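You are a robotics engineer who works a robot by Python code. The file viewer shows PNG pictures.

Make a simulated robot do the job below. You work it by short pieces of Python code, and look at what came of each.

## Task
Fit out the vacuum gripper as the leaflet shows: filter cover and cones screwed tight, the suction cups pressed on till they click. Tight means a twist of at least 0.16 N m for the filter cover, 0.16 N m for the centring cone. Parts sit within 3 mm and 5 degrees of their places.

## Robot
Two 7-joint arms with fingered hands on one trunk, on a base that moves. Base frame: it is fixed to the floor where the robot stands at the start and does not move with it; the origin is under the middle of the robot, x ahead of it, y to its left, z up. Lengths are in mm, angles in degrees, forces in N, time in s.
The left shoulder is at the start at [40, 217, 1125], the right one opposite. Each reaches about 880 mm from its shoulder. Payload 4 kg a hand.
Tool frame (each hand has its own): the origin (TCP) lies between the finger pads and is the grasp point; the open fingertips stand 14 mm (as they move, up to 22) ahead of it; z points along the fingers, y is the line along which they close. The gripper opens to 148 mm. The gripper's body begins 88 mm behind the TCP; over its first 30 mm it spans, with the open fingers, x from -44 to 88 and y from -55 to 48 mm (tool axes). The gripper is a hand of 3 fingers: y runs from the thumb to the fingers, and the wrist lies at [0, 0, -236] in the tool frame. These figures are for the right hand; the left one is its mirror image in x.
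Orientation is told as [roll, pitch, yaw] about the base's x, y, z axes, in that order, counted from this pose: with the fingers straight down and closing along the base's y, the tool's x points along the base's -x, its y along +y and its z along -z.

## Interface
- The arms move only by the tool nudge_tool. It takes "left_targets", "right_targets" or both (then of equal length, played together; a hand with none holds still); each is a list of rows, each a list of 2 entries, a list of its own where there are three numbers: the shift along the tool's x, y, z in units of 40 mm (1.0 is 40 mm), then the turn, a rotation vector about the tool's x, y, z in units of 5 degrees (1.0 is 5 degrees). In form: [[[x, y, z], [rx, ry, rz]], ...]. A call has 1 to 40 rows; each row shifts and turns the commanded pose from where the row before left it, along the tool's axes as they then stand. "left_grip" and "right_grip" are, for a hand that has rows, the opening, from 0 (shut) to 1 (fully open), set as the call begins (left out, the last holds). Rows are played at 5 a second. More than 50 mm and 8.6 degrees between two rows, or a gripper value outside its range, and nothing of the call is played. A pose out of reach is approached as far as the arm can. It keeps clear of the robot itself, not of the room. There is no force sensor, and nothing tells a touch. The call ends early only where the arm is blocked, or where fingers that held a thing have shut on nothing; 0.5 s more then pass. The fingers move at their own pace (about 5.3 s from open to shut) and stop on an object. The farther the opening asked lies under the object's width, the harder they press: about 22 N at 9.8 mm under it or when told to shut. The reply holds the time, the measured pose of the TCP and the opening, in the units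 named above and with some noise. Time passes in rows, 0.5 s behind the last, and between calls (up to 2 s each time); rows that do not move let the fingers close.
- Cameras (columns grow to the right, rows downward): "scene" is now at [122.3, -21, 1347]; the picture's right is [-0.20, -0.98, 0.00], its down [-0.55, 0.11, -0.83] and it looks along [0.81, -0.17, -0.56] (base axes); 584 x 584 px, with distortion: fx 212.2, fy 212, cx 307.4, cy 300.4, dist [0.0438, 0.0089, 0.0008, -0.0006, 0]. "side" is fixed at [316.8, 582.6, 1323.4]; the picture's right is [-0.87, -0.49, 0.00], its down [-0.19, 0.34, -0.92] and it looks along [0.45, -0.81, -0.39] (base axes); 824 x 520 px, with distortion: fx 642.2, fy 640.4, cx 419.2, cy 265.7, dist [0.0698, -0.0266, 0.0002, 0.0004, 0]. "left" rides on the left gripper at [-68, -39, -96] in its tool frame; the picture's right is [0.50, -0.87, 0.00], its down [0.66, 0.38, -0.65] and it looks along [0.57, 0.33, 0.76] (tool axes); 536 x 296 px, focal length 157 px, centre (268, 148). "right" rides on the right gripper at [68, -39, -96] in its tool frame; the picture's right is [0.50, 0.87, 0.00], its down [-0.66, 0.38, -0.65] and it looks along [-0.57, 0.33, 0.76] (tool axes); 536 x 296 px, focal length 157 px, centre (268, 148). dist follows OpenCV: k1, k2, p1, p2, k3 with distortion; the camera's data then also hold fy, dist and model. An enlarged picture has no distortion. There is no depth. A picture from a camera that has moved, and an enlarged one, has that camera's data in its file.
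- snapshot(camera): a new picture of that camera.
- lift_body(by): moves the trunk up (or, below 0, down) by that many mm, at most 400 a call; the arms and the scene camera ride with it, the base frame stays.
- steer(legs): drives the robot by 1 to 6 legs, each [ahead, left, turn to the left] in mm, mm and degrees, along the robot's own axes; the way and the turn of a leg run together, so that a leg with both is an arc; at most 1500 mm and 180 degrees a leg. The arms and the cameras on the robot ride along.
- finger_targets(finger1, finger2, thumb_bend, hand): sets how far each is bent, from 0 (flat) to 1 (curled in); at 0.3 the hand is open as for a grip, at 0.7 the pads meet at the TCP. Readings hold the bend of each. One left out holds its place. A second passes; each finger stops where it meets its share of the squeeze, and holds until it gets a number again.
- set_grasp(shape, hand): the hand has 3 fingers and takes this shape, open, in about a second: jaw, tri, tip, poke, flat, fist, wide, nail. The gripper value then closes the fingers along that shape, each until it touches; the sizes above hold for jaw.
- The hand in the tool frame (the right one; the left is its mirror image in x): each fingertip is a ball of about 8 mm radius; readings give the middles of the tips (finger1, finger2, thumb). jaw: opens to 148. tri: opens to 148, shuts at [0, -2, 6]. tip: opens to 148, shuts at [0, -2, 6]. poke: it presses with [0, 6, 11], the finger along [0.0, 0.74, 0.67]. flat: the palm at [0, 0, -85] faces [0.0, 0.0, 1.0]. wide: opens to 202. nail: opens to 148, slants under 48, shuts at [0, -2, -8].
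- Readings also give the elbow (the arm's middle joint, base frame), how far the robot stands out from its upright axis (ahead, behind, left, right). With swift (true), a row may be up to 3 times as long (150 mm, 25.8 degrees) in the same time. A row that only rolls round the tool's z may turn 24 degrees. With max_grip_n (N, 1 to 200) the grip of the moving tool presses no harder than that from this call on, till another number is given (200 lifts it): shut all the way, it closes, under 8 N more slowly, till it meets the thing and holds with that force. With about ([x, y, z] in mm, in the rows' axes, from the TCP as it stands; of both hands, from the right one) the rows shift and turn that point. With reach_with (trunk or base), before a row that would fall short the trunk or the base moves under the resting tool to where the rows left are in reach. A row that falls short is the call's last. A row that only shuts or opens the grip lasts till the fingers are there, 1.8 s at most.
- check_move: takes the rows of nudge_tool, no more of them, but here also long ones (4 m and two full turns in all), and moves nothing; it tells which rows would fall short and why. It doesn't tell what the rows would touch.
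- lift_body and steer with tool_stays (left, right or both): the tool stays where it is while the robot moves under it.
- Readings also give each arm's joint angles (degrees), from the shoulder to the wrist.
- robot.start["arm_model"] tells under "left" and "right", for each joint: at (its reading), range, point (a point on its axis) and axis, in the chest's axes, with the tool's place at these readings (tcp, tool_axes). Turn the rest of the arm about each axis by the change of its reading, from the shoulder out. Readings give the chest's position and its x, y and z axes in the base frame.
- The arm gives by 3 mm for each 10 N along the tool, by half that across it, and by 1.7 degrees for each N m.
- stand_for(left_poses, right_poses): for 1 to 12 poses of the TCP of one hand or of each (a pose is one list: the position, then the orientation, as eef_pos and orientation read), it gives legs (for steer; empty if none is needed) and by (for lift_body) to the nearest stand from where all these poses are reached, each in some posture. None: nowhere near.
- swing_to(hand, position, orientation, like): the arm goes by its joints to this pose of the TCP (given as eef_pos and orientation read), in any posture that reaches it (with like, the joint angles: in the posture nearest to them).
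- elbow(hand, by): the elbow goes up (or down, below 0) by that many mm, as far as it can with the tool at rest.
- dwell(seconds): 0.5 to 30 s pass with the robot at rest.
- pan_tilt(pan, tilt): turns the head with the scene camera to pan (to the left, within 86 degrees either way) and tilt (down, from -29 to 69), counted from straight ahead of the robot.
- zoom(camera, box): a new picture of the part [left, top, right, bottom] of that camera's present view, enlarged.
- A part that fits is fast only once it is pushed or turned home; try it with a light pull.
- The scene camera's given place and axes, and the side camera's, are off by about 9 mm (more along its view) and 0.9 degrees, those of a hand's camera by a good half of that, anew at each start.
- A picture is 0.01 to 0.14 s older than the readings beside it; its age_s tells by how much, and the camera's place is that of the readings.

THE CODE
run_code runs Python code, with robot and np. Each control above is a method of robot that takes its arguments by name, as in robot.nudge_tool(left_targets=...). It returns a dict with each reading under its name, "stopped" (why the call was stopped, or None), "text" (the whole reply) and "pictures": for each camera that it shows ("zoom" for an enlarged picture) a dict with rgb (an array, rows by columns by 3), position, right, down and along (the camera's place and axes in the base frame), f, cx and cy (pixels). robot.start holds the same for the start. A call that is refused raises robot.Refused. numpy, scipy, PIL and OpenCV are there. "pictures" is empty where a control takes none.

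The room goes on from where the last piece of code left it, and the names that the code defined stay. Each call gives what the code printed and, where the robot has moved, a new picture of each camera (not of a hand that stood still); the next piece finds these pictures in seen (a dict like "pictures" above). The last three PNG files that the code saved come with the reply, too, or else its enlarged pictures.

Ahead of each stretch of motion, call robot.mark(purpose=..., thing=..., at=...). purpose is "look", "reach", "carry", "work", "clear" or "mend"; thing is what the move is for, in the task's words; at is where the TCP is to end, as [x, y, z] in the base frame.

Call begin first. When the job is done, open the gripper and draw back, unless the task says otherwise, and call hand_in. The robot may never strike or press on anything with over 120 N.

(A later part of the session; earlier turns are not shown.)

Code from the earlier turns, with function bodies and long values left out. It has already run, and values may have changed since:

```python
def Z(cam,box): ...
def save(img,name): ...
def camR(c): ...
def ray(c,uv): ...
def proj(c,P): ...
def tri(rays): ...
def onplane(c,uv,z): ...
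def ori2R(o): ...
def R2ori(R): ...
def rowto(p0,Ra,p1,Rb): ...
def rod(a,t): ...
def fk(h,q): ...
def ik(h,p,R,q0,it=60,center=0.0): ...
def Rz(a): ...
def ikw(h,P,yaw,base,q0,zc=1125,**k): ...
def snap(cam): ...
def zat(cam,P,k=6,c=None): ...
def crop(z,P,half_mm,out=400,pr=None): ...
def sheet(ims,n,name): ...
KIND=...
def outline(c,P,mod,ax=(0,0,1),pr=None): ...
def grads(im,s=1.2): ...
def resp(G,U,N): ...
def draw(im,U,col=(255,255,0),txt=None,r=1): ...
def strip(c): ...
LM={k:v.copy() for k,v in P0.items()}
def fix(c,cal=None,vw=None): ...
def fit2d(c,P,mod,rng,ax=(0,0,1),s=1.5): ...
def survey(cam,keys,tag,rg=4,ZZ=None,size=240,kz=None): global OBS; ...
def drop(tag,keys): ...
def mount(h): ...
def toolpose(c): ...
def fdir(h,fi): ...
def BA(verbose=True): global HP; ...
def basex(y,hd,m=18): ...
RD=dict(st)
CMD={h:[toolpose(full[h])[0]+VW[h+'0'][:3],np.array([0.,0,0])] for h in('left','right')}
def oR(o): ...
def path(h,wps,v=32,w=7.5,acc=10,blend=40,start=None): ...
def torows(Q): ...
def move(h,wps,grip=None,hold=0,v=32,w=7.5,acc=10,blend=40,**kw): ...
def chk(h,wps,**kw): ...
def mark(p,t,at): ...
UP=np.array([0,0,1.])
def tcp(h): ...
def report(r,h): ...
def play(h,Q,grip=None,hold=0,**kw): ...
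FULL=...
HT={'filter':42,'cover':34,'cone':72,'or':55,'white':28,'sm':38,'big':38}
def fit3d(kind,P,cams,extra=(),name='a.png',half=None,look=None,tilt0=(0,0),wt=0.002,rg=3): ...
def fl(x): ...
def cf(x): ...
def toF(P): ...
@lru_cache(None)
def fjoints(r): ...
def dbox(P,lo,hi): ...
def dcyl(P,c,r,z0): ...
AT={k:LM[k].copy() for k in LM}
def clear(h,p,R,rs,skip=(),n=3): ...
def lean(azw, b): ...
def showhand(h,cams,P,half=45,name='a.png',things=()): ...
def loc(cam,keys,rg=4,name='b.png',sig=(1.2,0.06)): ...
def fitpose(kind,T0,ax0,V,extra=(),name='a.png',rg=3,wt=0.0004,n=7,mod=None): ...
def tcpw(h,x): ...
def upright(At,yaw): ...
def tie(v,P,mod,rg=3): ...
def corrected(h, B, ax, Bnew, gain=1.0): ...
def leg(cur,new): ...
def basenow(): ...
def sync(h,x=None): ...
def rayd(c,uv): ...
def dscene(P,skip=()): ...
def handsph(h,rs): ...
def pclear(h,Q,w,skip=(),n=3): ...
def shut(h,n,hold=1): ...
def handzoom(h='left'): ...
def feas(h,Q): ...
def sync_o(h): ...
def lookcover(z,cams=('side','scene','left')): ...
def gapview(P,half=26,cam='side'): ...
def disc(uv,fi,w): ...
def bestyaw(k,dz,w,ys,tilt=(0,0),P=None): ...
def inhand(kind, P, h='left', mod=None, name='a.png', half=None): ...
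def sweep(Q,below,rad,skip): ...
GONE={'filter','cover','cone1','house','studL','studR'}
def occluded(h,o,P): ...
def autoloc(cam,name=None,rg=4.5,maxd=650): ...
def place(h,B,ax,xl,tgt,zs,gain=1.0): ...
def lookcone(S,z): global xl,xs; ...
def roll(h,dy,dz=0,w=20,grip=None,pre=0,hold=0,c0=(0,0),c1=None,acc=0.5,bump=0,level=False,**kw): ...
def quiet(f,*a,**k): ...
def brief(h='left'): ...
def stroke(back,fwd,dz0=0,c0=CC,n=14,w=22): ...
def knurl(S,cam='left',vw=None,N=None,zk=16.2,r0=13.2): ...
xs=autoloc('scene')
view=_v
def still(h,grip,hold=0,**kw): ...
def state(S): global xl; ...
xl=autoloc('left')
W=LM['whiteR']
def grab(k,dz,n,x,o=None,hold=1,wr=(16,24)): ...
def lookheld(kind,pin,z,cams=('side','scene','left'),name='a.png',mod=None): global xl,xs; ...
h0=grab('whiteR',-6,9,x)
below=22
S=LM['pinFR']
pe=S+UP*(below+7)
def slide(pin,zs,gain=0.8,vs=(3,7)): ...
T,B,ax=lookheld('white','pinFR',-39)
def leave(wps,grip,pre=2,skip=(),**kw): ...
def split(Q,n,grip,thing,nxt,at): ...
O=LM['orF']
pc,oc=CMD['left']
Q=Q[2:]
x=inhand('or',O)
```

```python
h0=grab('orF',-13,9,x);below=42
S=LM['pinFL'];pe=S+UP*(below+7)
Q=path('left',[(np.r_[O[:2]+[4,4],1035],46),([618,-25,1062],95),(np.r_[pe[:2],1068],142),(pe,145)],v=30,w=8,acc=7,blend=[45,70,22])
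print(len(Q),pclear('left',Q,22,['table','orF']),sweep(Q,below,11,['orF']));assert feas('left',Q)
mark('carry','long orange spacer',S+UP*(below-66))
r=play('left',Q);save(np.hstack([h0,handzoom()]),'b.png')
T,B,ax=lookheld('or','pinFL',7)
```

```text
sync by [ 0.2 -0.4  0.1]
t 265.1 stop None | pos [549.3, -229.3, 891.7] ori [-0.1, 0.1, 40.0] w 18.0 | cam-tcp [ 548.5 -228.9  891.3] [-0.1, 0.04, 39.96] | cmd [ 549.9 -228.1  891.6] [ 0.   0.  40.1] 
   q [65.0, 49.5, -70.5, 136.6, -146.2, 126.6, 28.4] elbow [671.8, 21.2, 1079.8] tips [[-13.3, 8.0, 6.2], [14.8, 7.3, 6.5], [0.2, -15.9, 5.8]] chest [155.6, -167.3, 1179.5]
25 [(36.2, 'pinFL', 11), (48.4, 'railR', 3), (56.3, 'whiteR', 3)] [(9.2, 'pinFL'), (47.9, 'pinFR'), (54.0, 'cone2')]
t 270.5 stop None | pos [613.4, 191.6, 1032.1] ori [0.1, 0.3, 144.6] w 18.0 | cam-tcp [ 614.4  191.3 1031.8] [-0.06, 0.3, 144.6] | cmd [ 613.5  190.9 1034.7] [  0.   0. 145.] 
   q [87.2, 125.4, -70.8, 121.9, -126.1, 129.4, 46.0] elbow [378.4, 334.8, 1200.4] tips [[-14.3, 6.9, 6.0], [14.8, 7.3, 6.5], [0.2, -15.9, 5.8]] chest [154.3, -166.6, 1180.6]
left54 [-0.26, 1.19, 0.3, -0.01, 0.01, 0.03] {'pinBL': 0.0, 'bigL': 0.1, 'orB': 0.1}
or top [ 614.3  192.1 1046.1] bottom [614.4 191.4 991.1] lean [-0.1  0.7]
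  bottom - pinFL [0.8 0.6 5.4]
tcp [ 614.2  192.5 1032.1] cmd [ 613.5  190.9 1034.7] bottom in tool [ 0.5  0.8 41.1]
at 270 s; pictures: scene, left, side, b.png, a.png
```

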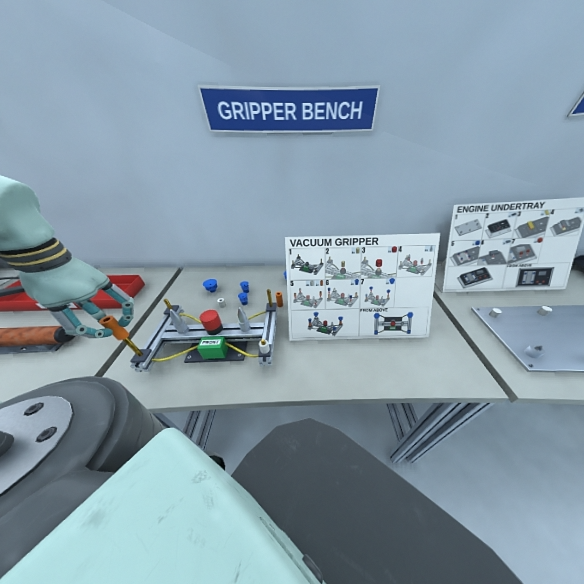

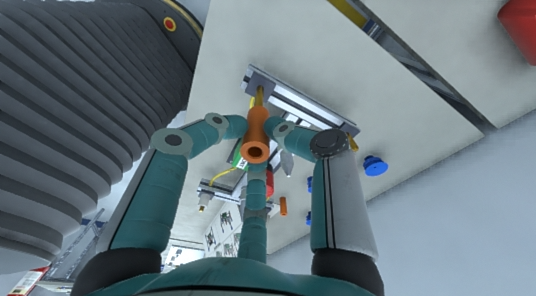

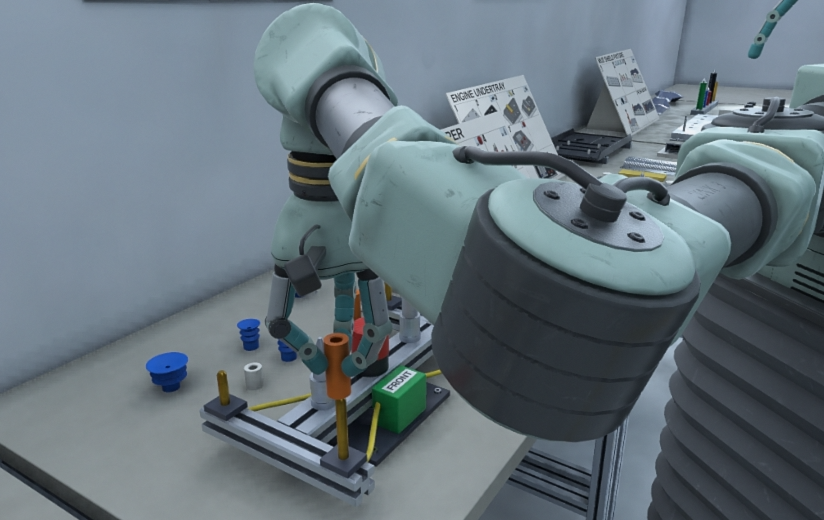

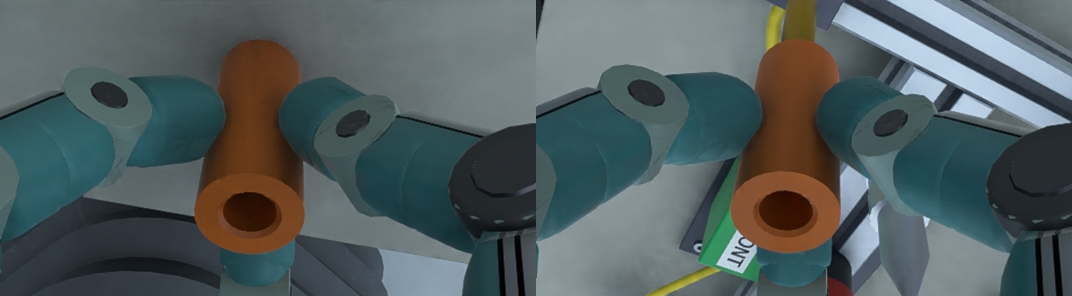

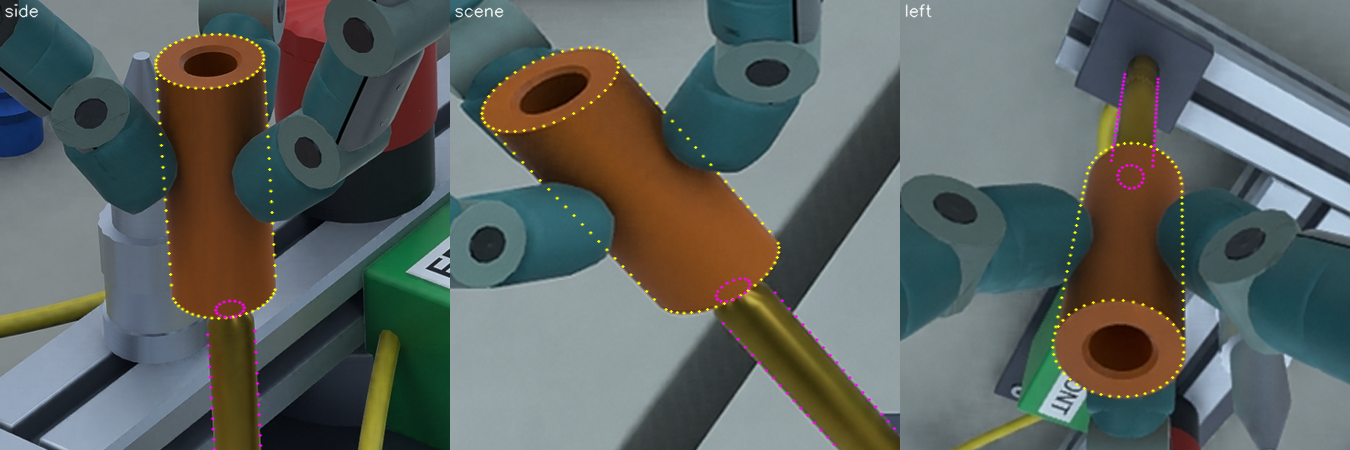

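```python
print(clear('left',LM['pinFL']-UP*25,oR([0,0,145]),[26]*3,['pinFL']))
r=slide('pinFL',[2,-7,-66.3],vs=(3,9))
T,B,ax=lookheld('or','pinFL',-66)
```

```text
[(28.0, 'railL', 11), (33.1, 'cone1', 16), (59.3, 'beam', 24)]
sync by [ 0.7  1.6 -2.6]
t 273.7 stop None | pos [611.9, 190.3, 959.8] ori [-0.4, 0.0, 145.2] w 17.7 | cam-tcp [614.  188.6 959.9] [-0.44, 0.03, 145.11] | cmd [613.4 191.5 960.5] [  0.4  -0.2 144.6] 
   q [95.3, 126.5, -88.3, 124.7, -130.1, 119.2, 52.8] elbow [374.6, 336.7, 1163.0] tips [[-14.3, 6.9, 6.0], [14.6, 7.9, 5.6], [0.8, -17.4, 6.4]] chest [154.3, -166.5, 1182.9]
left56 [-0.25, 1.81, 0.42, -0.0, 0.0, 0.02] {'pinBL': 0.0, 'bigL': 0.1, 'bigR': 1.1, 'orB': 0.1}
or top [614.  190.4 974.6] bottom [613.8 190.3 919.6] lean [0.1 0.2]
  bottom - pinFL [  0.3  -0.6 -66.1]
tcp [613.7 190.5 960.4] cmd [613.4 191.5 960.5] bottom in tool [ 0.2  0.4 40.8]
at 274 s; pictures: scene, left, side, a.png
```

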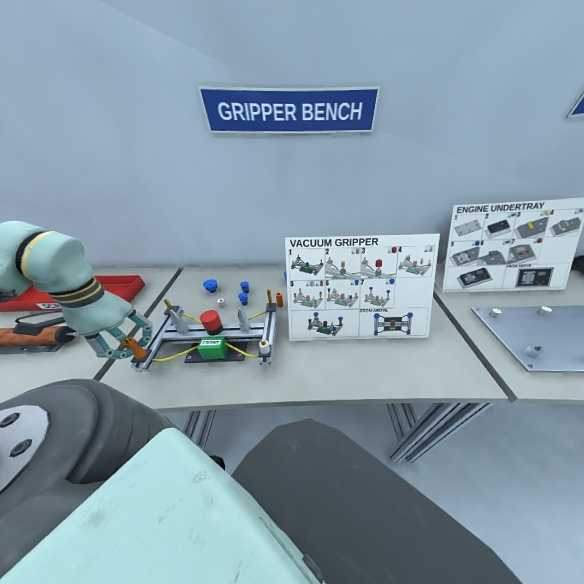

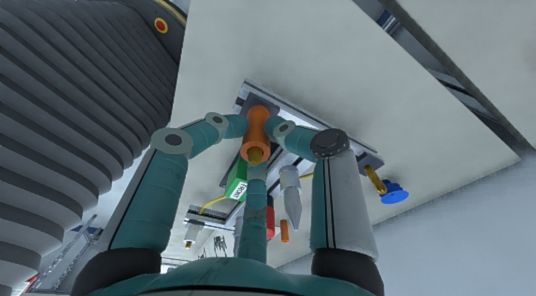

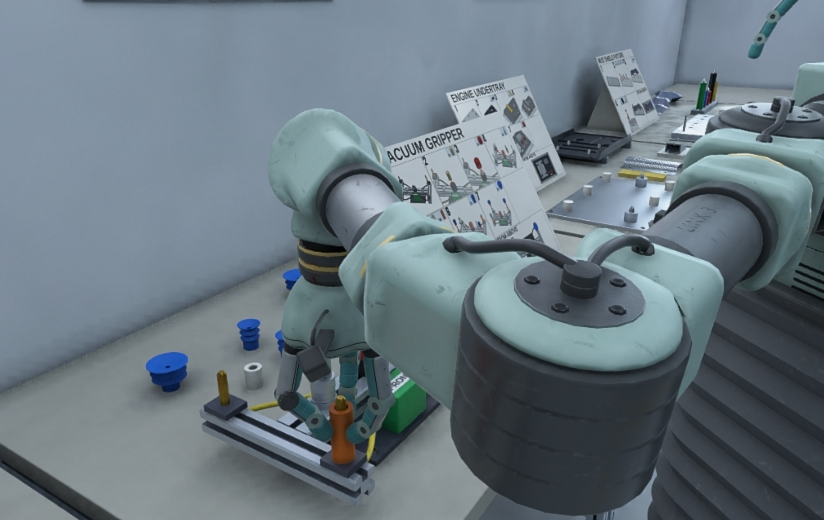

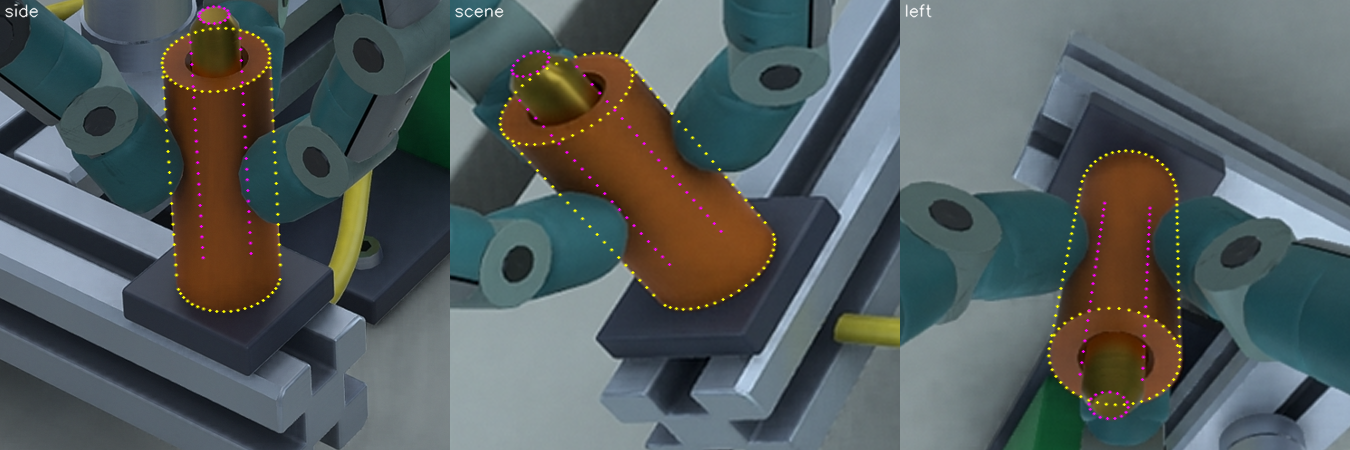

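```python
AT['orF']=LM['pinFL']-UP*11;GONE.add('pinFL');sync('left',xl)
W=LM['whiteL'];pc,oc=CMD['left'];bestyaw('whiteL',-6,36,range(100,190,15))
Q=leave([(np.r_[pc[:2],1040],145),(np.r_[W[:2]+[-6,4],1025],148),(W+UP*22,150)],36,pre=0,v=30,w=8,acc=8,blend=[25,60])
mark('clear','long orange spacer',pc+UP*60)
quiet(still,'left',36)
mark('reach','short white spacer',W-UP*6)
r=play('left',Q);x=inhand('white',W)
```

```text
sync by [ 0.3 -1.  -0.1]
100 [(12.8, 'smF', 19), (28.3, 'bigL', 31)] | 115 [(5.3, 'smF', 19), (23.2, 'bigL', 31)] | 130 [(3.9, 'smF', 19), (23.6, 'bigL', 31)] | 145 [(9.4, 'smF', 19), (29.2, 'pinBL', 43)] | 160 [(19.2, 'smF', 19), (28.8, 'pinBL', 43)] | 175 [(29.7, 'smB', 18), (30.7, 'smF', 19)] | 
20 [(5.7, 'orF', 11), (11.7, 'pinFL', 11), (12.9, 'whiteL', 11), (22.0, 'smF', 20)]
t 279.1 stop None | pos [847.2, 63.2, 899.0] ori [0.4, 0.0, 149.4] w 36.2 | cam-tcp [847.2  63.1 898.7] [0.39, 0.0, 149.54] | cmd [848.7  65.2 899.7] [  0.   0. 150.] 
   q [60.0, 83.3, -63.3, 80.6, -125.1, 104.1, 63.4] elbow [605.7, 207.4, 1156.8] tips [[-23.2, 13.4, 6.2], [21.9, 12.0, 6.2], [0.3, -26.7, 5.8]] chest [155.9, -166.0, 1179.9]
true tcp [847.1  63.7 898.5] cmd [848.7  65.2 899.7]
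at 279 s; pictures: scene, left, side, a.png
```

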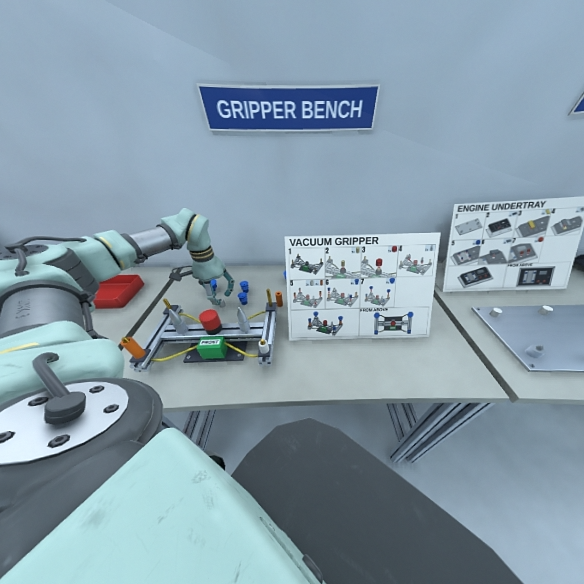

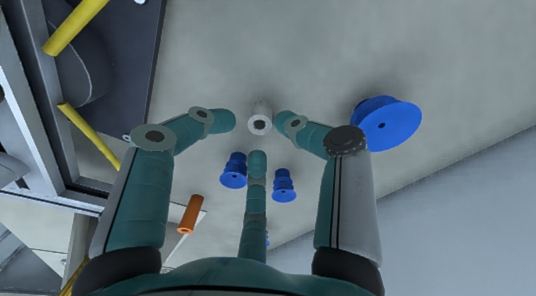

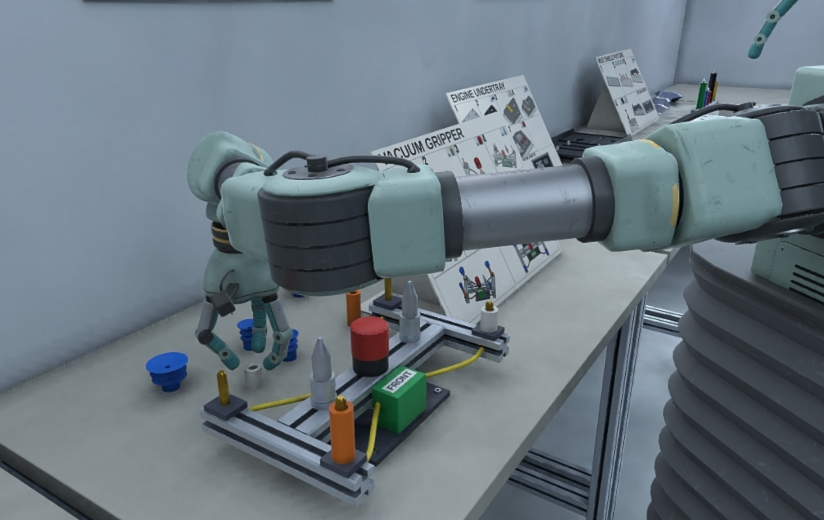

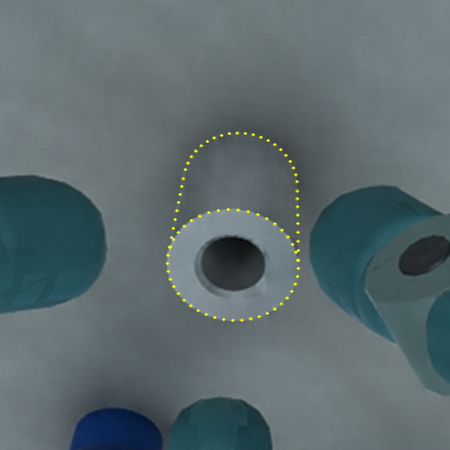

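```python
h0=grab('whiteL',-6,9,x,o=[0,0,157]);below=22
S=LM['pinBL'];pe=S+UP*(below+7)
bestyaw('pinBL',0,36,range(120,200,10),P=S-UP*17)
Q=path('left',[(np.r_[W[:2]+[-2,4],1005],155),(np.r_[pe[:2],1022],146),(pe,145)],v=24,w=8,acc=7,blend=[45,24])
print(len(Q),pclear('left',Q,22,['table','whiteL']),sweep(Q,below,11,['whiteL']));assert feas('left',Q)
mark('carry','short white spacer',S+UP*(below-39))
r=play('left',Q);save(np.hstack([h0,handzoom()]),'b.png')
T,B,ax=lookheld('white','pinBL',7)
```

```text
sync by [-1.6 -1.5 -1.2]
t 282.2 stop None | pos [848.9, 66.2, 871.3] ori [-0.1, -0.1, 157.1] w 19.5 | cam-tcp [848.1  65.2 871.9] [-0.21, -0.21, 157.18] | cmd [849.   66.  871.7] [  0.   0. 157.] 
   q [56.2, 82.5, -63.4, 79.4, -123.4, 99.0, 73.0] elbow [602.3, 205.1, 1148.3] tips [[-13.4, 8.1, 4.5], [14.9, 7.7, 4.9], [0.0, -15.3, 5.1]] chest [155.9, -166.0, 1179.9]
120 [(8.7, 'railL', 11), (46.2, 'beam', 10)] | 130 [(8.7, 'railL', 11), (42.2, 'beam', 9)] | 140 [(8.7, 'railL', 11), (38.8, 'beam', 9)] | 150 [(8.7, 'railL', 11), (36.5, 'beam', 9)] | 160 [(8.7, 'railL', 11), (34.4, 'cone1', 3)] | 170 [(8.7, 'railL', 11), (28.4, 'cone1', 3)] | 180 [(8.7, 'railL', 11), (25.0, 'cone1', 3)] | 190 [(8.8, 'railL', 11), (24.7, 'cone1', 3)] | 
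16 [(17.9, 'pinBL', 11), (20.0, 'smF', 18), (33.5, 'smB', 16)] [(9.2, 'pinBL'), (47.7, 'railL'), (49.4, 'smF')]
t 285.7 stop None | pos [772.8, 181.6, 989.9] ori [-0.1, -0.1, 145.1] w 19.5 | cam-tcp [773.5 180.8 989.5] [-0.02, -0.12, 145.21] | cmd [773.2 182.  987.7] [  0.   0. 145.] 
   q [79.0, 103.5, -73.6, 91.4, -127.0, 117.6, 44.0] elbow [510.8, 286.1, 1196.7] tips [[-13.4, 8.1, 4.5], [14.9, 7.7, 4.9], [0.0, -15.3, 5.1]] chest [154.8, -165.8, 1179.2]
left58 [0.15, 1.24, -0.33, 0.02, -0.01, -0.0] {'pinBR': 0.1, 'bigR': 0.0, 'smB': 0.1, 'orB': 0.1}
white top [773.1 182.2 995.8] bottom [772.9 181.8 967.8] lean [0.4 0.9]
  bottom - pinBL [-0.3 -0.2  9.1]
tcp [773.6 182.1 989.2] cmd [773.2 182.  987.7] bottom in tool [-0.4  0.7 21.4]
at 286 s; pictures: scene, left, side, b.png, a.png
```

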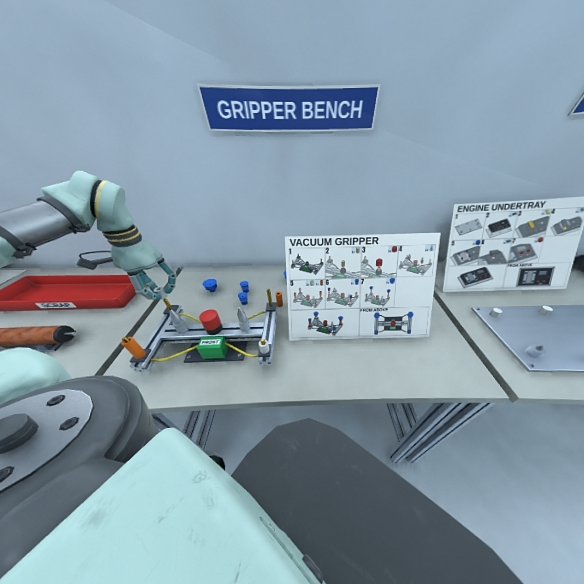

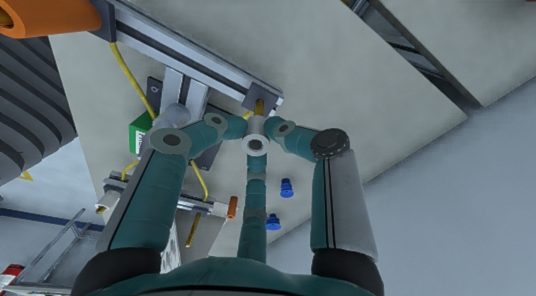

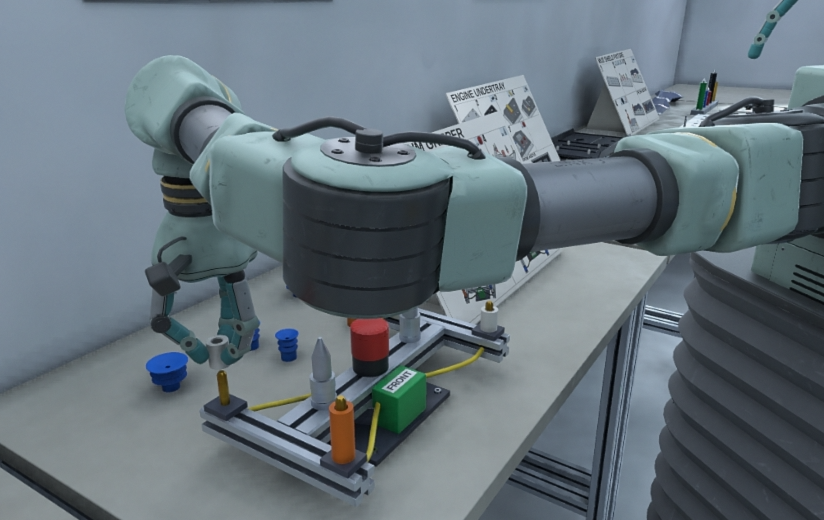

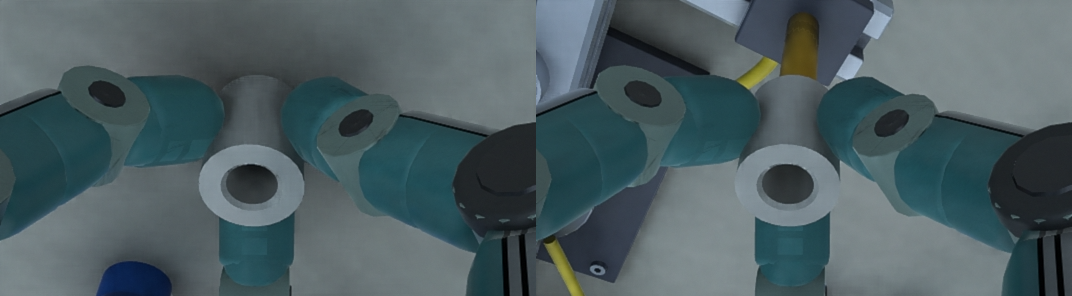

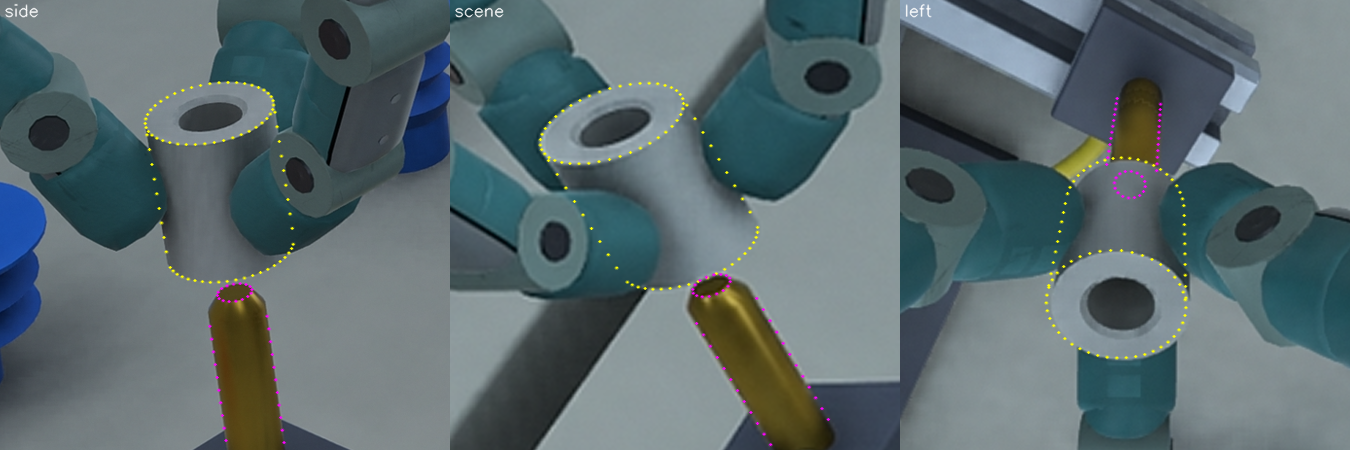

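```python
r=slide('pinBL',[2,-7,-39.3],vs=(4,7))
T,B,ax=lookheld('white','pinBL',-39)
AT['whiteL']=LM['pinBL']-UP*11;GONE.add('pinBL')
O=LM['orB']
for b_,aw in((0,90),(7,70),(10,70),(12,70)):
    print(b_,aw)
    for y in(150,165,180,195):
        o=lean(aw,b_)+[y];Q=np.array([np.r_[O+UP*z,o] for z in(-13,0,20,50,80,120)]);print('  ',y,pclear('left',Q,36,['orB','table'],3))
print('pinBR')
for b_,aw in((0,90),(10,70),(10,90)):
    for y in(150,165,180,195):
        o=lean(aw,b_)+[y];Q=np.array([np.r_[LM['pinBR']+UP*z,o] for z in(-25,0,25,50,80)]);print('  ',b_,aw,y,pclear('left',Q,36,['orB','table','pinBR'],3))
```

```text
sync by [0.5 0.  1.5]
t 288.3 stop None | pos [773.0, 182.5, 940.6] ori [-1.0, -0.1, 145.2] w 19.2 | cam-tcp [774.4 181.3 941.8] [-1.02, -0.2, 145.29] | cmd [773.8 182.  940.8] [  0.8  -0.3 145.2] 
   q [79.7, 103.7, -83.1, 92.7, -121.9, 104.9, 51.3] elbow [510.3, 288.5, 1193.2] tips [[-14.0, 6.7, 6.2], [14.9, 7.7, 4.9], [0.0, -15.3, 5.1]] chest [154.8, -165.8, 1179.2]
left60 [-0.66, 0.85, -0.41, 0.02, -0.0, -0.02] {'pinBR': 2.7, 'bigR': 0.0, 'smB': 0.1, 'orB': 0.1}
white top [773.5 182.4 947.8] bottom [773.6 182.3 919.8] lean [-0.3  0.2]
  bottom - pinBL [  0.4   0.2 -38.9]
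tcp [773.8 182.1 941.4] cmd [773.8 182.  940.8] bottom in tool [-0.1  0.4 21.6]
0 90
   150 [(-5.6, 'leaflet', 42), (-4.1, 'railR', 5), (11.7, 'leafstand', 16)]
   165 [(-5.6, 'leaflet', 42), (6.3, 'railR', 5), (13.7, 'leafstand', 24)]
   180 [(-5.6, 'leaflet', 42), (-2.6, 'pinBR', 43), (13.7, 'leafstand', 11)]
   195 [(-12.3, 'leaflet', 3), (-12.1, 'pinBR', 43), (13.7, 'leafstand', 11)]
7 70
   150 [(-2.8, 'railR', 5), (11.7, 'pinBR', 3), (15.7, 'leafstand', 24)]
   165 [(4.9, 'railR', 5), (15.0, 'leafstand', 24), (15.6, 'leaflet', 3)]
   180 [(3.7, 'leaflet', 3), (7.7, 'pinBR', 43), (15.7, 'leafstand', 24)]
   195 [(-8.9, 'pinBR', 43), (-7.3, 'leaflet', 3), (16.6, 'leafstand', 11)]
10 70
   150 [(-2.1, 'railR', 5), (11.3, 'pinBR', 3), (16.6, 'leafstand', 24)]
   165 [(4.6, 'railR', 5), (15.7, 'leafstand', 24), (17.8, 'leaflet', 3)]
   180 [(5.9, 'leaflet', 3), (12.4, 'pinBR', 43), (15.4, 'leafstand', 24)]
   195 [(-5.6, 'pinBR', 43), (-5.0, 'leaflet', 3), (17.8, 'leafstand', 11)]
12 70
   150 [(-1.6, 'railR', 5), (11.1, 'pinBR', 3), (17.3, 'leafstand', 24)]
   165 [(4.5, 'railR', 5), (16.1, 'leafstand', 24), (18.8, 'leaflet', 6)]
   180 [(7.5, 'leaflet', 3), (15.3, 'leafstand', 24), (15.6, 'pinBR', 43)]
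   195 [(-3.4, 'leaflet', 3), (-3.1, 'pinBR', 43), (18.7, 'leafstand', 11)]
pinBR
   0 90 150 [(-1.2, 'leaflet', 16), (27.7, 'railR', 11), (27.9, 'leafstand', 16)]
   0 90 165 [(8.0, 'leaflet', 16), (27.7, 'railR', 11), (36.9, 'leafstand', 16)]
   0 90 180 [(19.4, 'leaflet', 16), (27.7, 'railR', 11), (43.0, 'leafstand', 41)]
   0 90 195 [(17.2, 'leaflet', 7), (27.8, 'railR', 11), (33.0, 'leafstand', 3)]
   10 70 150 [(5.9, 'leaflet', 16), (23.8, 'railR', 37), (35.0, 'leafstand', 16)]
   10 70 165 [(14.9, 'leaflet', 16), (24.2, 'railR', 37), (43.0, 'cone2', 43)]
   10 70 180 [(24.6, 'railR', 37), (26.1, 'leaflet', 16), (46.0, 'cone2', 43)]
   10 70 195 [(19.9, 'leaflet', 7), (24.9, 'railR', 37), (40.3, 'cone2', 29)]
   10 90 150 [(6.5, 'leaflet', 16), (24.3, 'railR', 37), (35.5, 'leafstand', 16)]
   10 90 165 [(15.4, 'leaflet', 16), (24.4, 'railR', 37), (38.2, 'cone2', 43)]
   10 90 180 [(24.3, 'railR', 37), (26.6, 'leaflet', 16), (41.1, 'cone2', 43)]
   10 90 195 [(19.8, 'leaflet', 7), (24.2, 'railR', 37), (38.1, 'cone2', 29)]
at 288 s; pictures: scene, left, side, a.png
```

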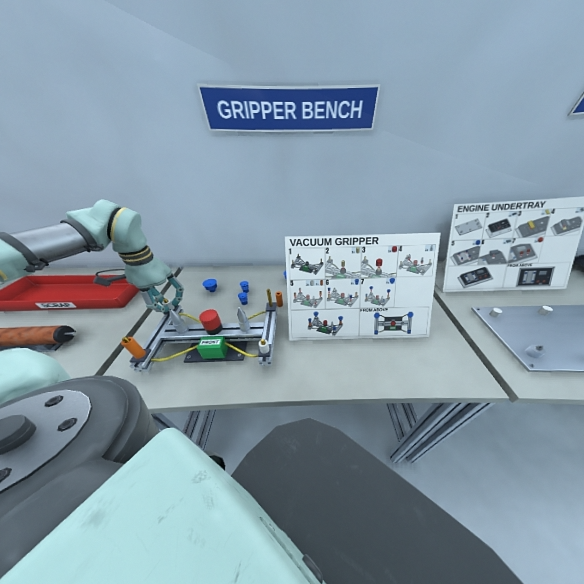

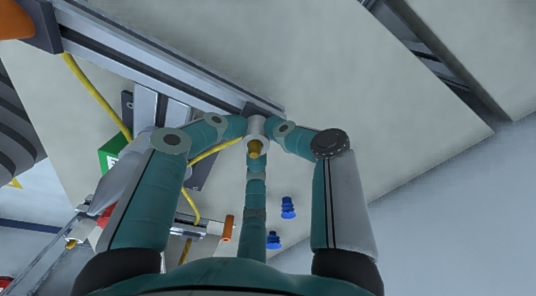

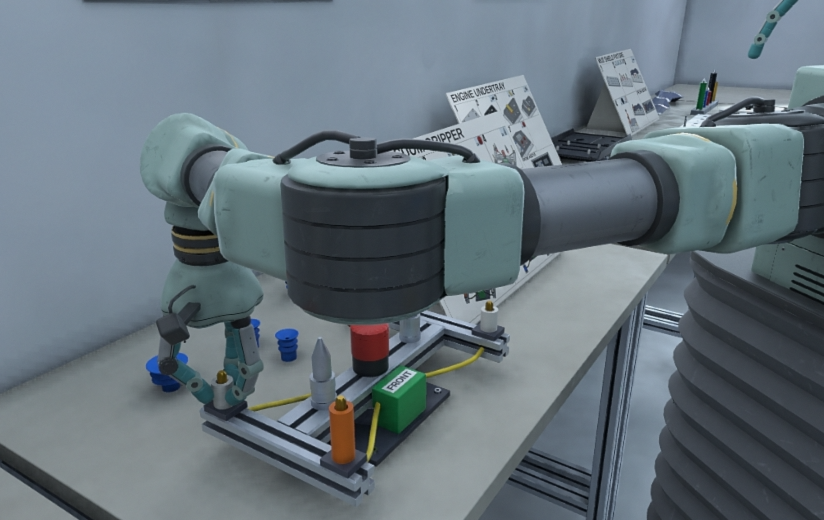

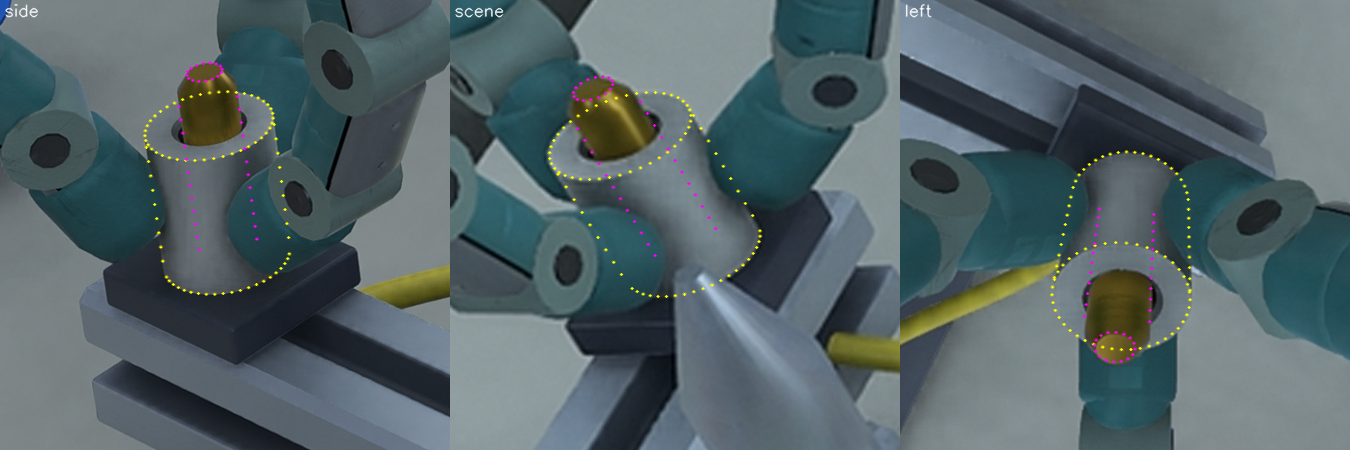

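```python
sync('left',xl);pc,oc=CMD['left'];oB=lean(70,11)+[170];zB=-oR(oB)[:,2]
pg=O-UP*14.5-oR(oB)@[0,0.8,6]
Q=leave([(np.r_[pc[:2],1012],146),(pg+[12,60,125],list(np.array(oB)*[1,1,.98])),(pg+zB*60,oB),(pg+UP*31+zB*[6,6,0],oB)],35,pre=0,v=28,w=8,acc=7,blend=[25,60,15])
print(pclear('left',Q[8:],35,['table'],4),pclear('left',[np.r_[pg+UP*z,oB] for z in(0,10,20,30)],35,['table'],4))
mark('clear','short white spacer',pc+UP*60)
quiet(still,'left',35)
mark('reach','long orange spacer',pg)
r=play('left',Q);x=inhand('or',O)
save(Z('scene',[190,180,330,320])['rgb'],'b.png')
```

```text
sync by [-0.1  0.1  0.5]
21 [(4.9, 'whiteL', 11), (8.2, 'railL', 11), (10.7, 'orB', 37), (10.9, 'pinBL', 11)]
[(10.7, 'orB', 37), (20.8, 'railR', 7), (21.8, 'pinBR', 3), (30.4, 'leaflet', 3)] [(4.9, 'orB', 11), (9.0, 'railR', 6), (19.7, 'leafstand', 24), (23.9, 'pinBR', 3)]
t 294.0 stop None | pos [831.7, -133.5, 924.1] ori [10.9, -2.2, 169.5] w 36.2 | cam-tcp [ 833.1 -135.7  924.8] [10.85, -2.17, 169.57] | cmd [ 833.9 -134.6  926.9] [-10.3   3.8 170. ] 
   q [67.1, 65.4, -59.4, 82.0, -128.1, 112.3, 97.2] elbow [656.1, 112.0, 1127.8] tips [[-22.0, 12.2, 6.2], [22.7, 12.0, 5.8], [0.3, -24.3, 6.5]] chest [156.4, -168.3, 1178.9]
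true tcp [ 832.3 -133.9  925.2] cmd [ 833.9 -134.6  926.9]
at 294 s; pictures: scene, left, side, a.png, b.png
```

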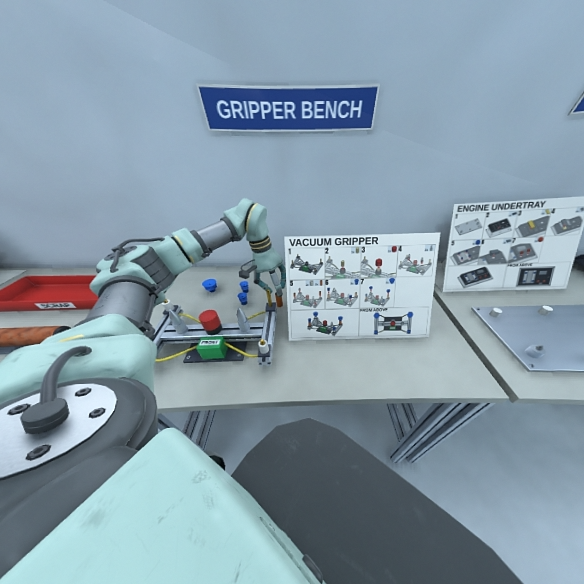

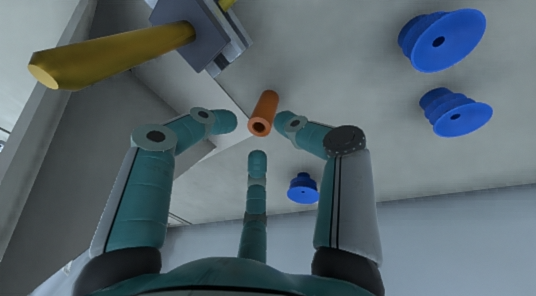

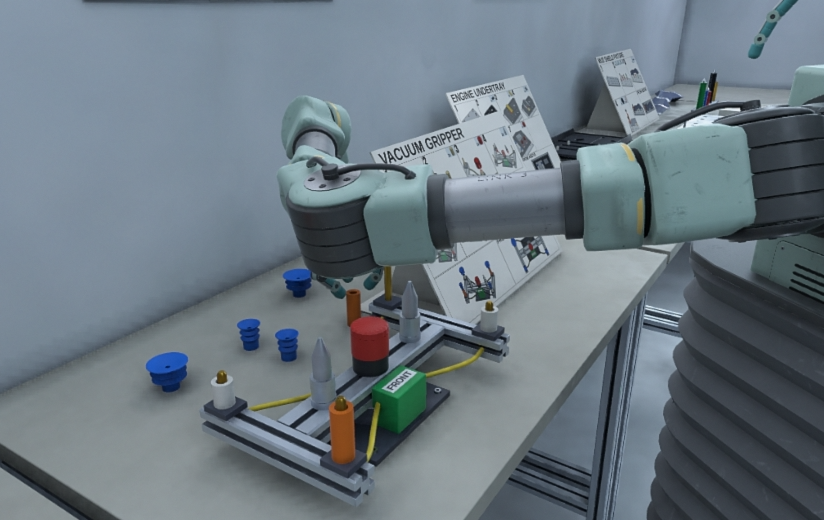

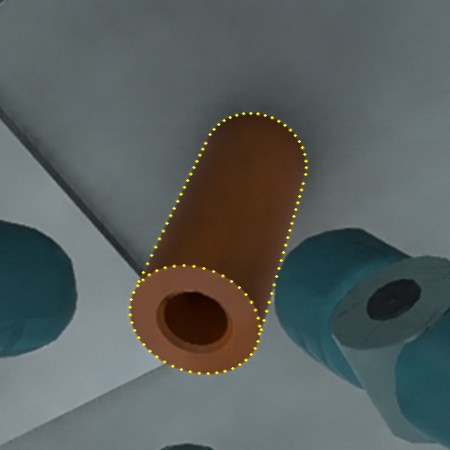

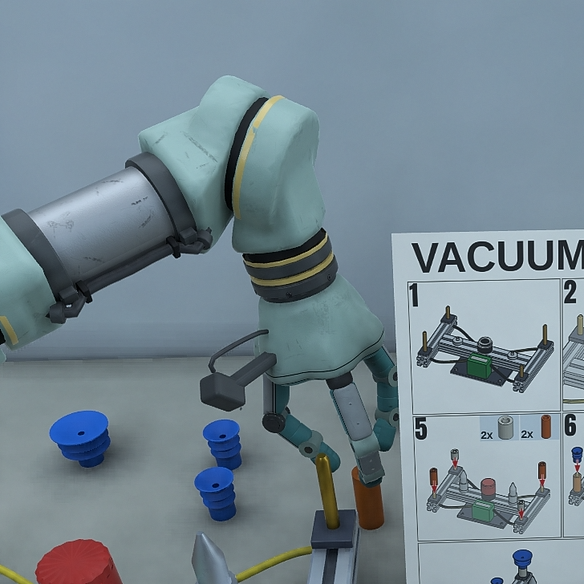

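```python
sync('left',x);GONE.add('orB');oB=lean(70,7)+[170];pg=O-UP*15-oR(oB)@[0,0.8,6];p=CMD['left'][0]
Q=path('left',[(np.r_[pg[:2],p[2]-8],lean(70,9.5)+[170]),(pg,oB)],v=9,acc=4,blend=3);print(pclear('left',Q,36,['table'],4))
quiet(play,'left',Q);r=shut('left',9,hold=1);assert 16<RD['left_gripper_width']<24;h0=handzoom()
V=[view('left',O-UP*25,45,vw=autoloc('left')),view('scene',O-UP*25,45,vw=autoloc('scene'))]
T,B,ax=fitpose('or',O,UP,V,name='c.png');Bt=oR(oB).T@(B-pg);At=oR(oB).T@ax;print(Bt,np.round(At,3).tolist())
S=LM['pinBR'];oe=upright(At,184);pe=S+UP*8-oR(oe)@Bt
Q=path('left',[(pg+[2,16,165],oB),(np.r_[pe[:2]+[0,3],1064],oe),(pe,oe)],v=22,w=8,acc=6,blend=[30,20])
print(len(Q),oe,pclear('left',Q,22,['table','orB']),sweep(Q,Bt[2],16,['orB']));assert feas('left',Q)
mark('carry','long orange spacer',pe-UP*74)
r=play('left',Q);save(np.hstack([h0,handzoom()]),'b.png')
T,B,ax=lookheld('or','pinBR',8)
```

```text
sync by [-1.6  0.7 -1.7]
[(5.5, 'orB', 11), (9.5, 'railR', 5), (18.6, 'leafstand', 24), (21.7, 'pinBR', 3)]
t 297.0 stop None | pos [832.8, -136.7, 896.5] ori [7.0, -1.2, 169.9] w 20.8 | cam-tcp [ 832.6 -137.5  896.4] [7.13, -1.12, 170.03] | cmd [ 833.3 -136.   895.5] [ -6.6   2.4 170. ] 
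   q [65.0, 63.8, -60.9, 82.7, -131.4, 110.0, 100.4] elbow [659.3, 106.0, 1114.4] tips [[-14.2, 7.5, 5.0], [14.8, 8.2, 5.2], [-0.1, -16.9, 4.2]] chest [156.4, -168.4, 1178.9]
left62 [0.57, 0.95, -0.35, 0.02, 0.0, 0.02] {'bigR': 0.0, 'smB': 0.1, 'smF': 0.1}
scene63 [0.35, -0.04, -0.29, -0.01, 0.02, -0.01] {'pinBR': 0.1, 'bigL': 0.1, 'bigR': 6.1, 'smB': 0.2, 'smF': 0.1}
or top [ 833.7 -136.7  904.6] bottom [ 833.8 -139.2  849.7] lean [-0.1  2.6]
[ 2.  -2.5 45.8] [-0.031, 0.077, -0.997]
16 [ -4.5   1.5 184. ] [(10.9, 'railR', 5), (18.3, 'leafstand', 24), (23.1, 'pinBR', 43)] [(10.5, 'pinBR'), (17.5, 'leafstand'), (37.2, 'leaflet')]
t 300.6 stop None | pos [756.0, -117.9, 1040.3] ori [4.4, -1.7, -176.1] w 19.4 | cam-tcp [ 757.  -118.5 1041.1] [4.42, -1.71, -176.19] | cmd [ 756.2 -116.3 1039.6] [ -4.5   1.5 184. ] 
   q [82.7, 71.0, -61.8, 103.2, -136.4, 136.8, 115.2] elbow [650.6, 140.3, 1176.4] tips [[-13.8, 8.2, 6.5], [14.4, 8.4, 4.4], [-0.1, -16.9, 4.2]] chest [156.2, -168.3, 1178.9]
left64 [-1.55, 1.55, -0.79, 0.02, 0.04, 0.04] {'bigL': 0.1, 'bigR': 0.0, 'smB': 0.1, 'smF': 0.1}
or top [ 756.1 -117.1 1048.5] bottom [ 755.6 -117.6  993.5] lean [0.4 0.5]
  bottom - pinBR [-1.2 -0.3  7.8]
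tcp [ 755.4 -116.8 1040.3] cmd [ 756.2 -116.3 1039.6] bottom in tool [ 1.6 -2.8 46.7]
at 301 s; pictures: scene, left, side, c.png, b.png, a.png
```

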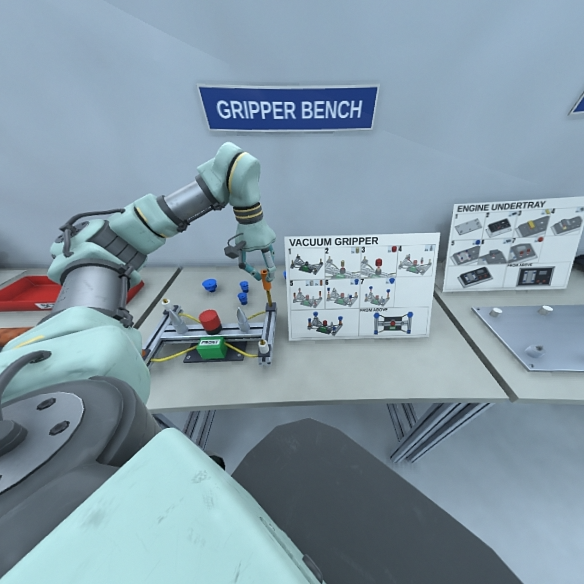

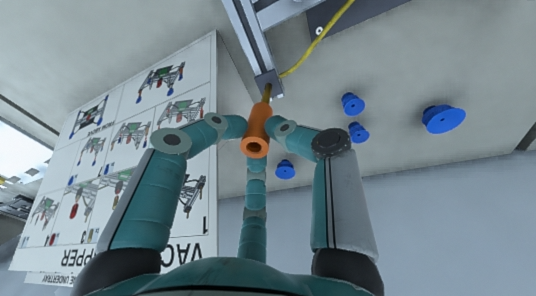

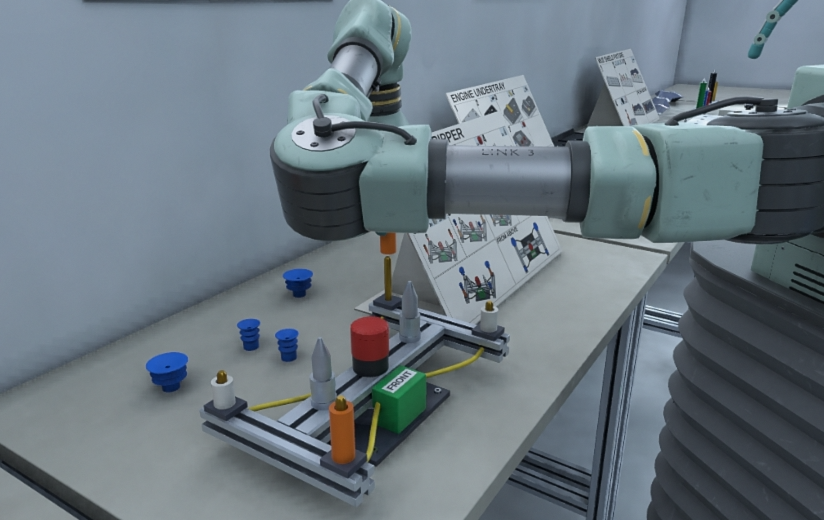

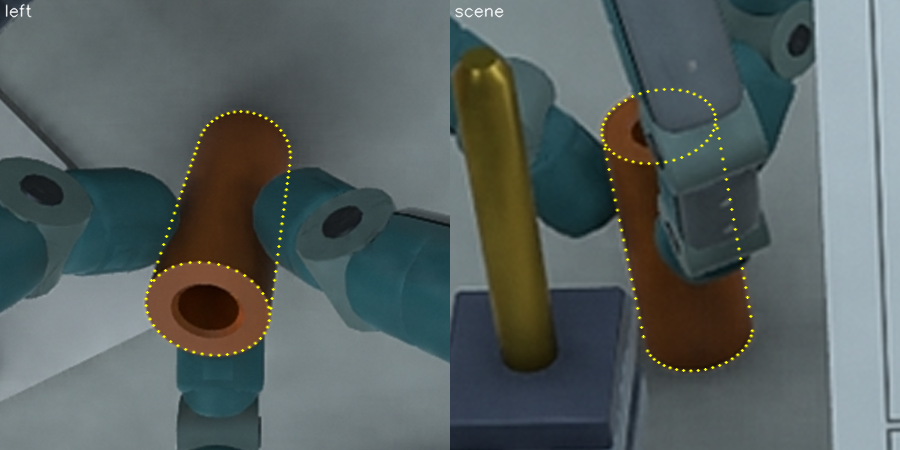

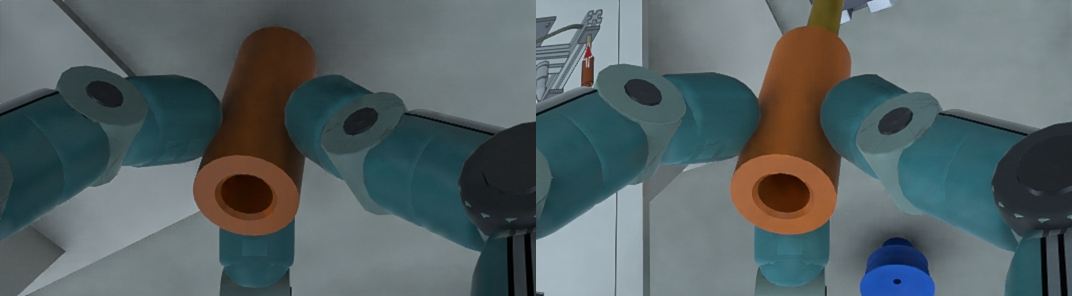

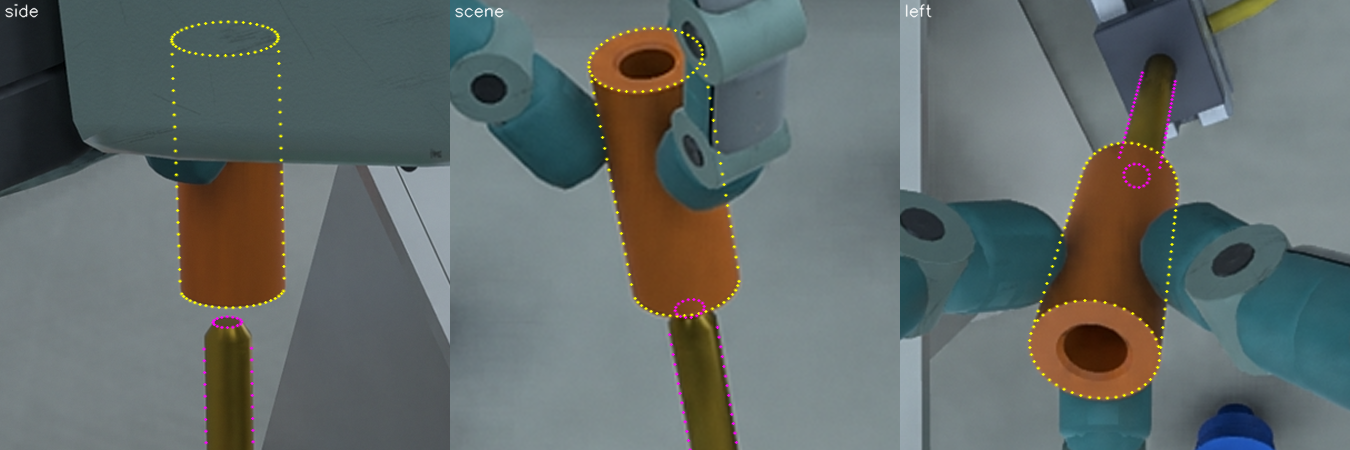

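```python
r=slide('pinBR',[2,-7,-66.3],vs=(3.5,9))
T,B,ax=lookheld('or','pinBR',-66)
AT['orB']=LM['pinBR']-UP*11;GONE.add('pinBR')
FULL['sm']=[('c',16,-0.4,'full'),('c',13.7,-11.5,'front'),('c',13.2,-20.7,'front'),('s',11,-29,11,-37),('c',11,-38,'front')]
FULL['big']=[('c',25,-0.4,'full'),('c',21.7,-11.5,'front'),('c',21,-20.7,'front'),('c',11,-38,'front')]
ims=[]
for k in('smF','bigL'):
    for c,vw in(('side',None),('left',xl)):
        v=view(c,LM[k]-UP*18,32,vw=vw);ims.append(draw(v['rgb'],outline(v,LM[k],FULL[KIND[k]])[0]))
sheet(ims,4,'b.png')
bestyaw('smF',-10,44,range(100,200,15))
```

```text
sync by [-0.8 -0.6  0.7]
t 303.8 stop None | pos [755.9, -118.7, 966.1] ori [4.0, -1.2, -176.2] w 20.2 | cam-tcp [ 755.9 -117.4  966. ] [3.93, -1.25, -176.2] | cmd [ 756.3 -116.8  966.2] [ -4.1   1.1 183.9] 
   q [68.8, 72.1, -58.5, 105.7, -133.6, 122.7, 123.3] elbow [642.1, 149.7, 1142.4] tips [[-14.5, 7.4, 5.4], [14.4, 8.4, 4.4], [-0.1, -16.9, 4.2]] chest [156.2, -168.2, 1178.9]
left66 [0.37, 0.57, 0.54, 0.01, -0.01, 0.02] {'bigL': 0.0, 'bigR': 0.0, 'smB': 0.1, 'smF': 0.1}
or top [ 756.9 -117.4  975. ] bottom [ 756.9 -117.   920. ] lean [-0.  -0.4]
  bottom - pinBR [  0.1   0.2 -65.6]
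tcp [ 756.4 -116.8  966.5] cmd [ 756.3 -116.8  966.2] bottom in tool [ 1.6 -2.9 46.4]
100 [(-3.3, 'smB', 33), (57.8, 'railR', 16)] | 115 [(4.1, 'smB', 33), (68.4, 'railR', 16)] | 130 [(14.9, 'smB', 33), (71.7, 'bigL', 29)] | 145 [(26.6, 'smB', 33), (68.2, 'bigL', 29)] | 160 [(26.9, 'smB', 20), (70.0, 'bigL', 29)] | 175 [(15.2, 'smB', 20), (55.3, 'cover', 43)] | 190 [(4.4, 'smB', 20), (46.7, 'cover', 43)] |
at 304 s; pictures: scene, left, side, a.png, b.png
```

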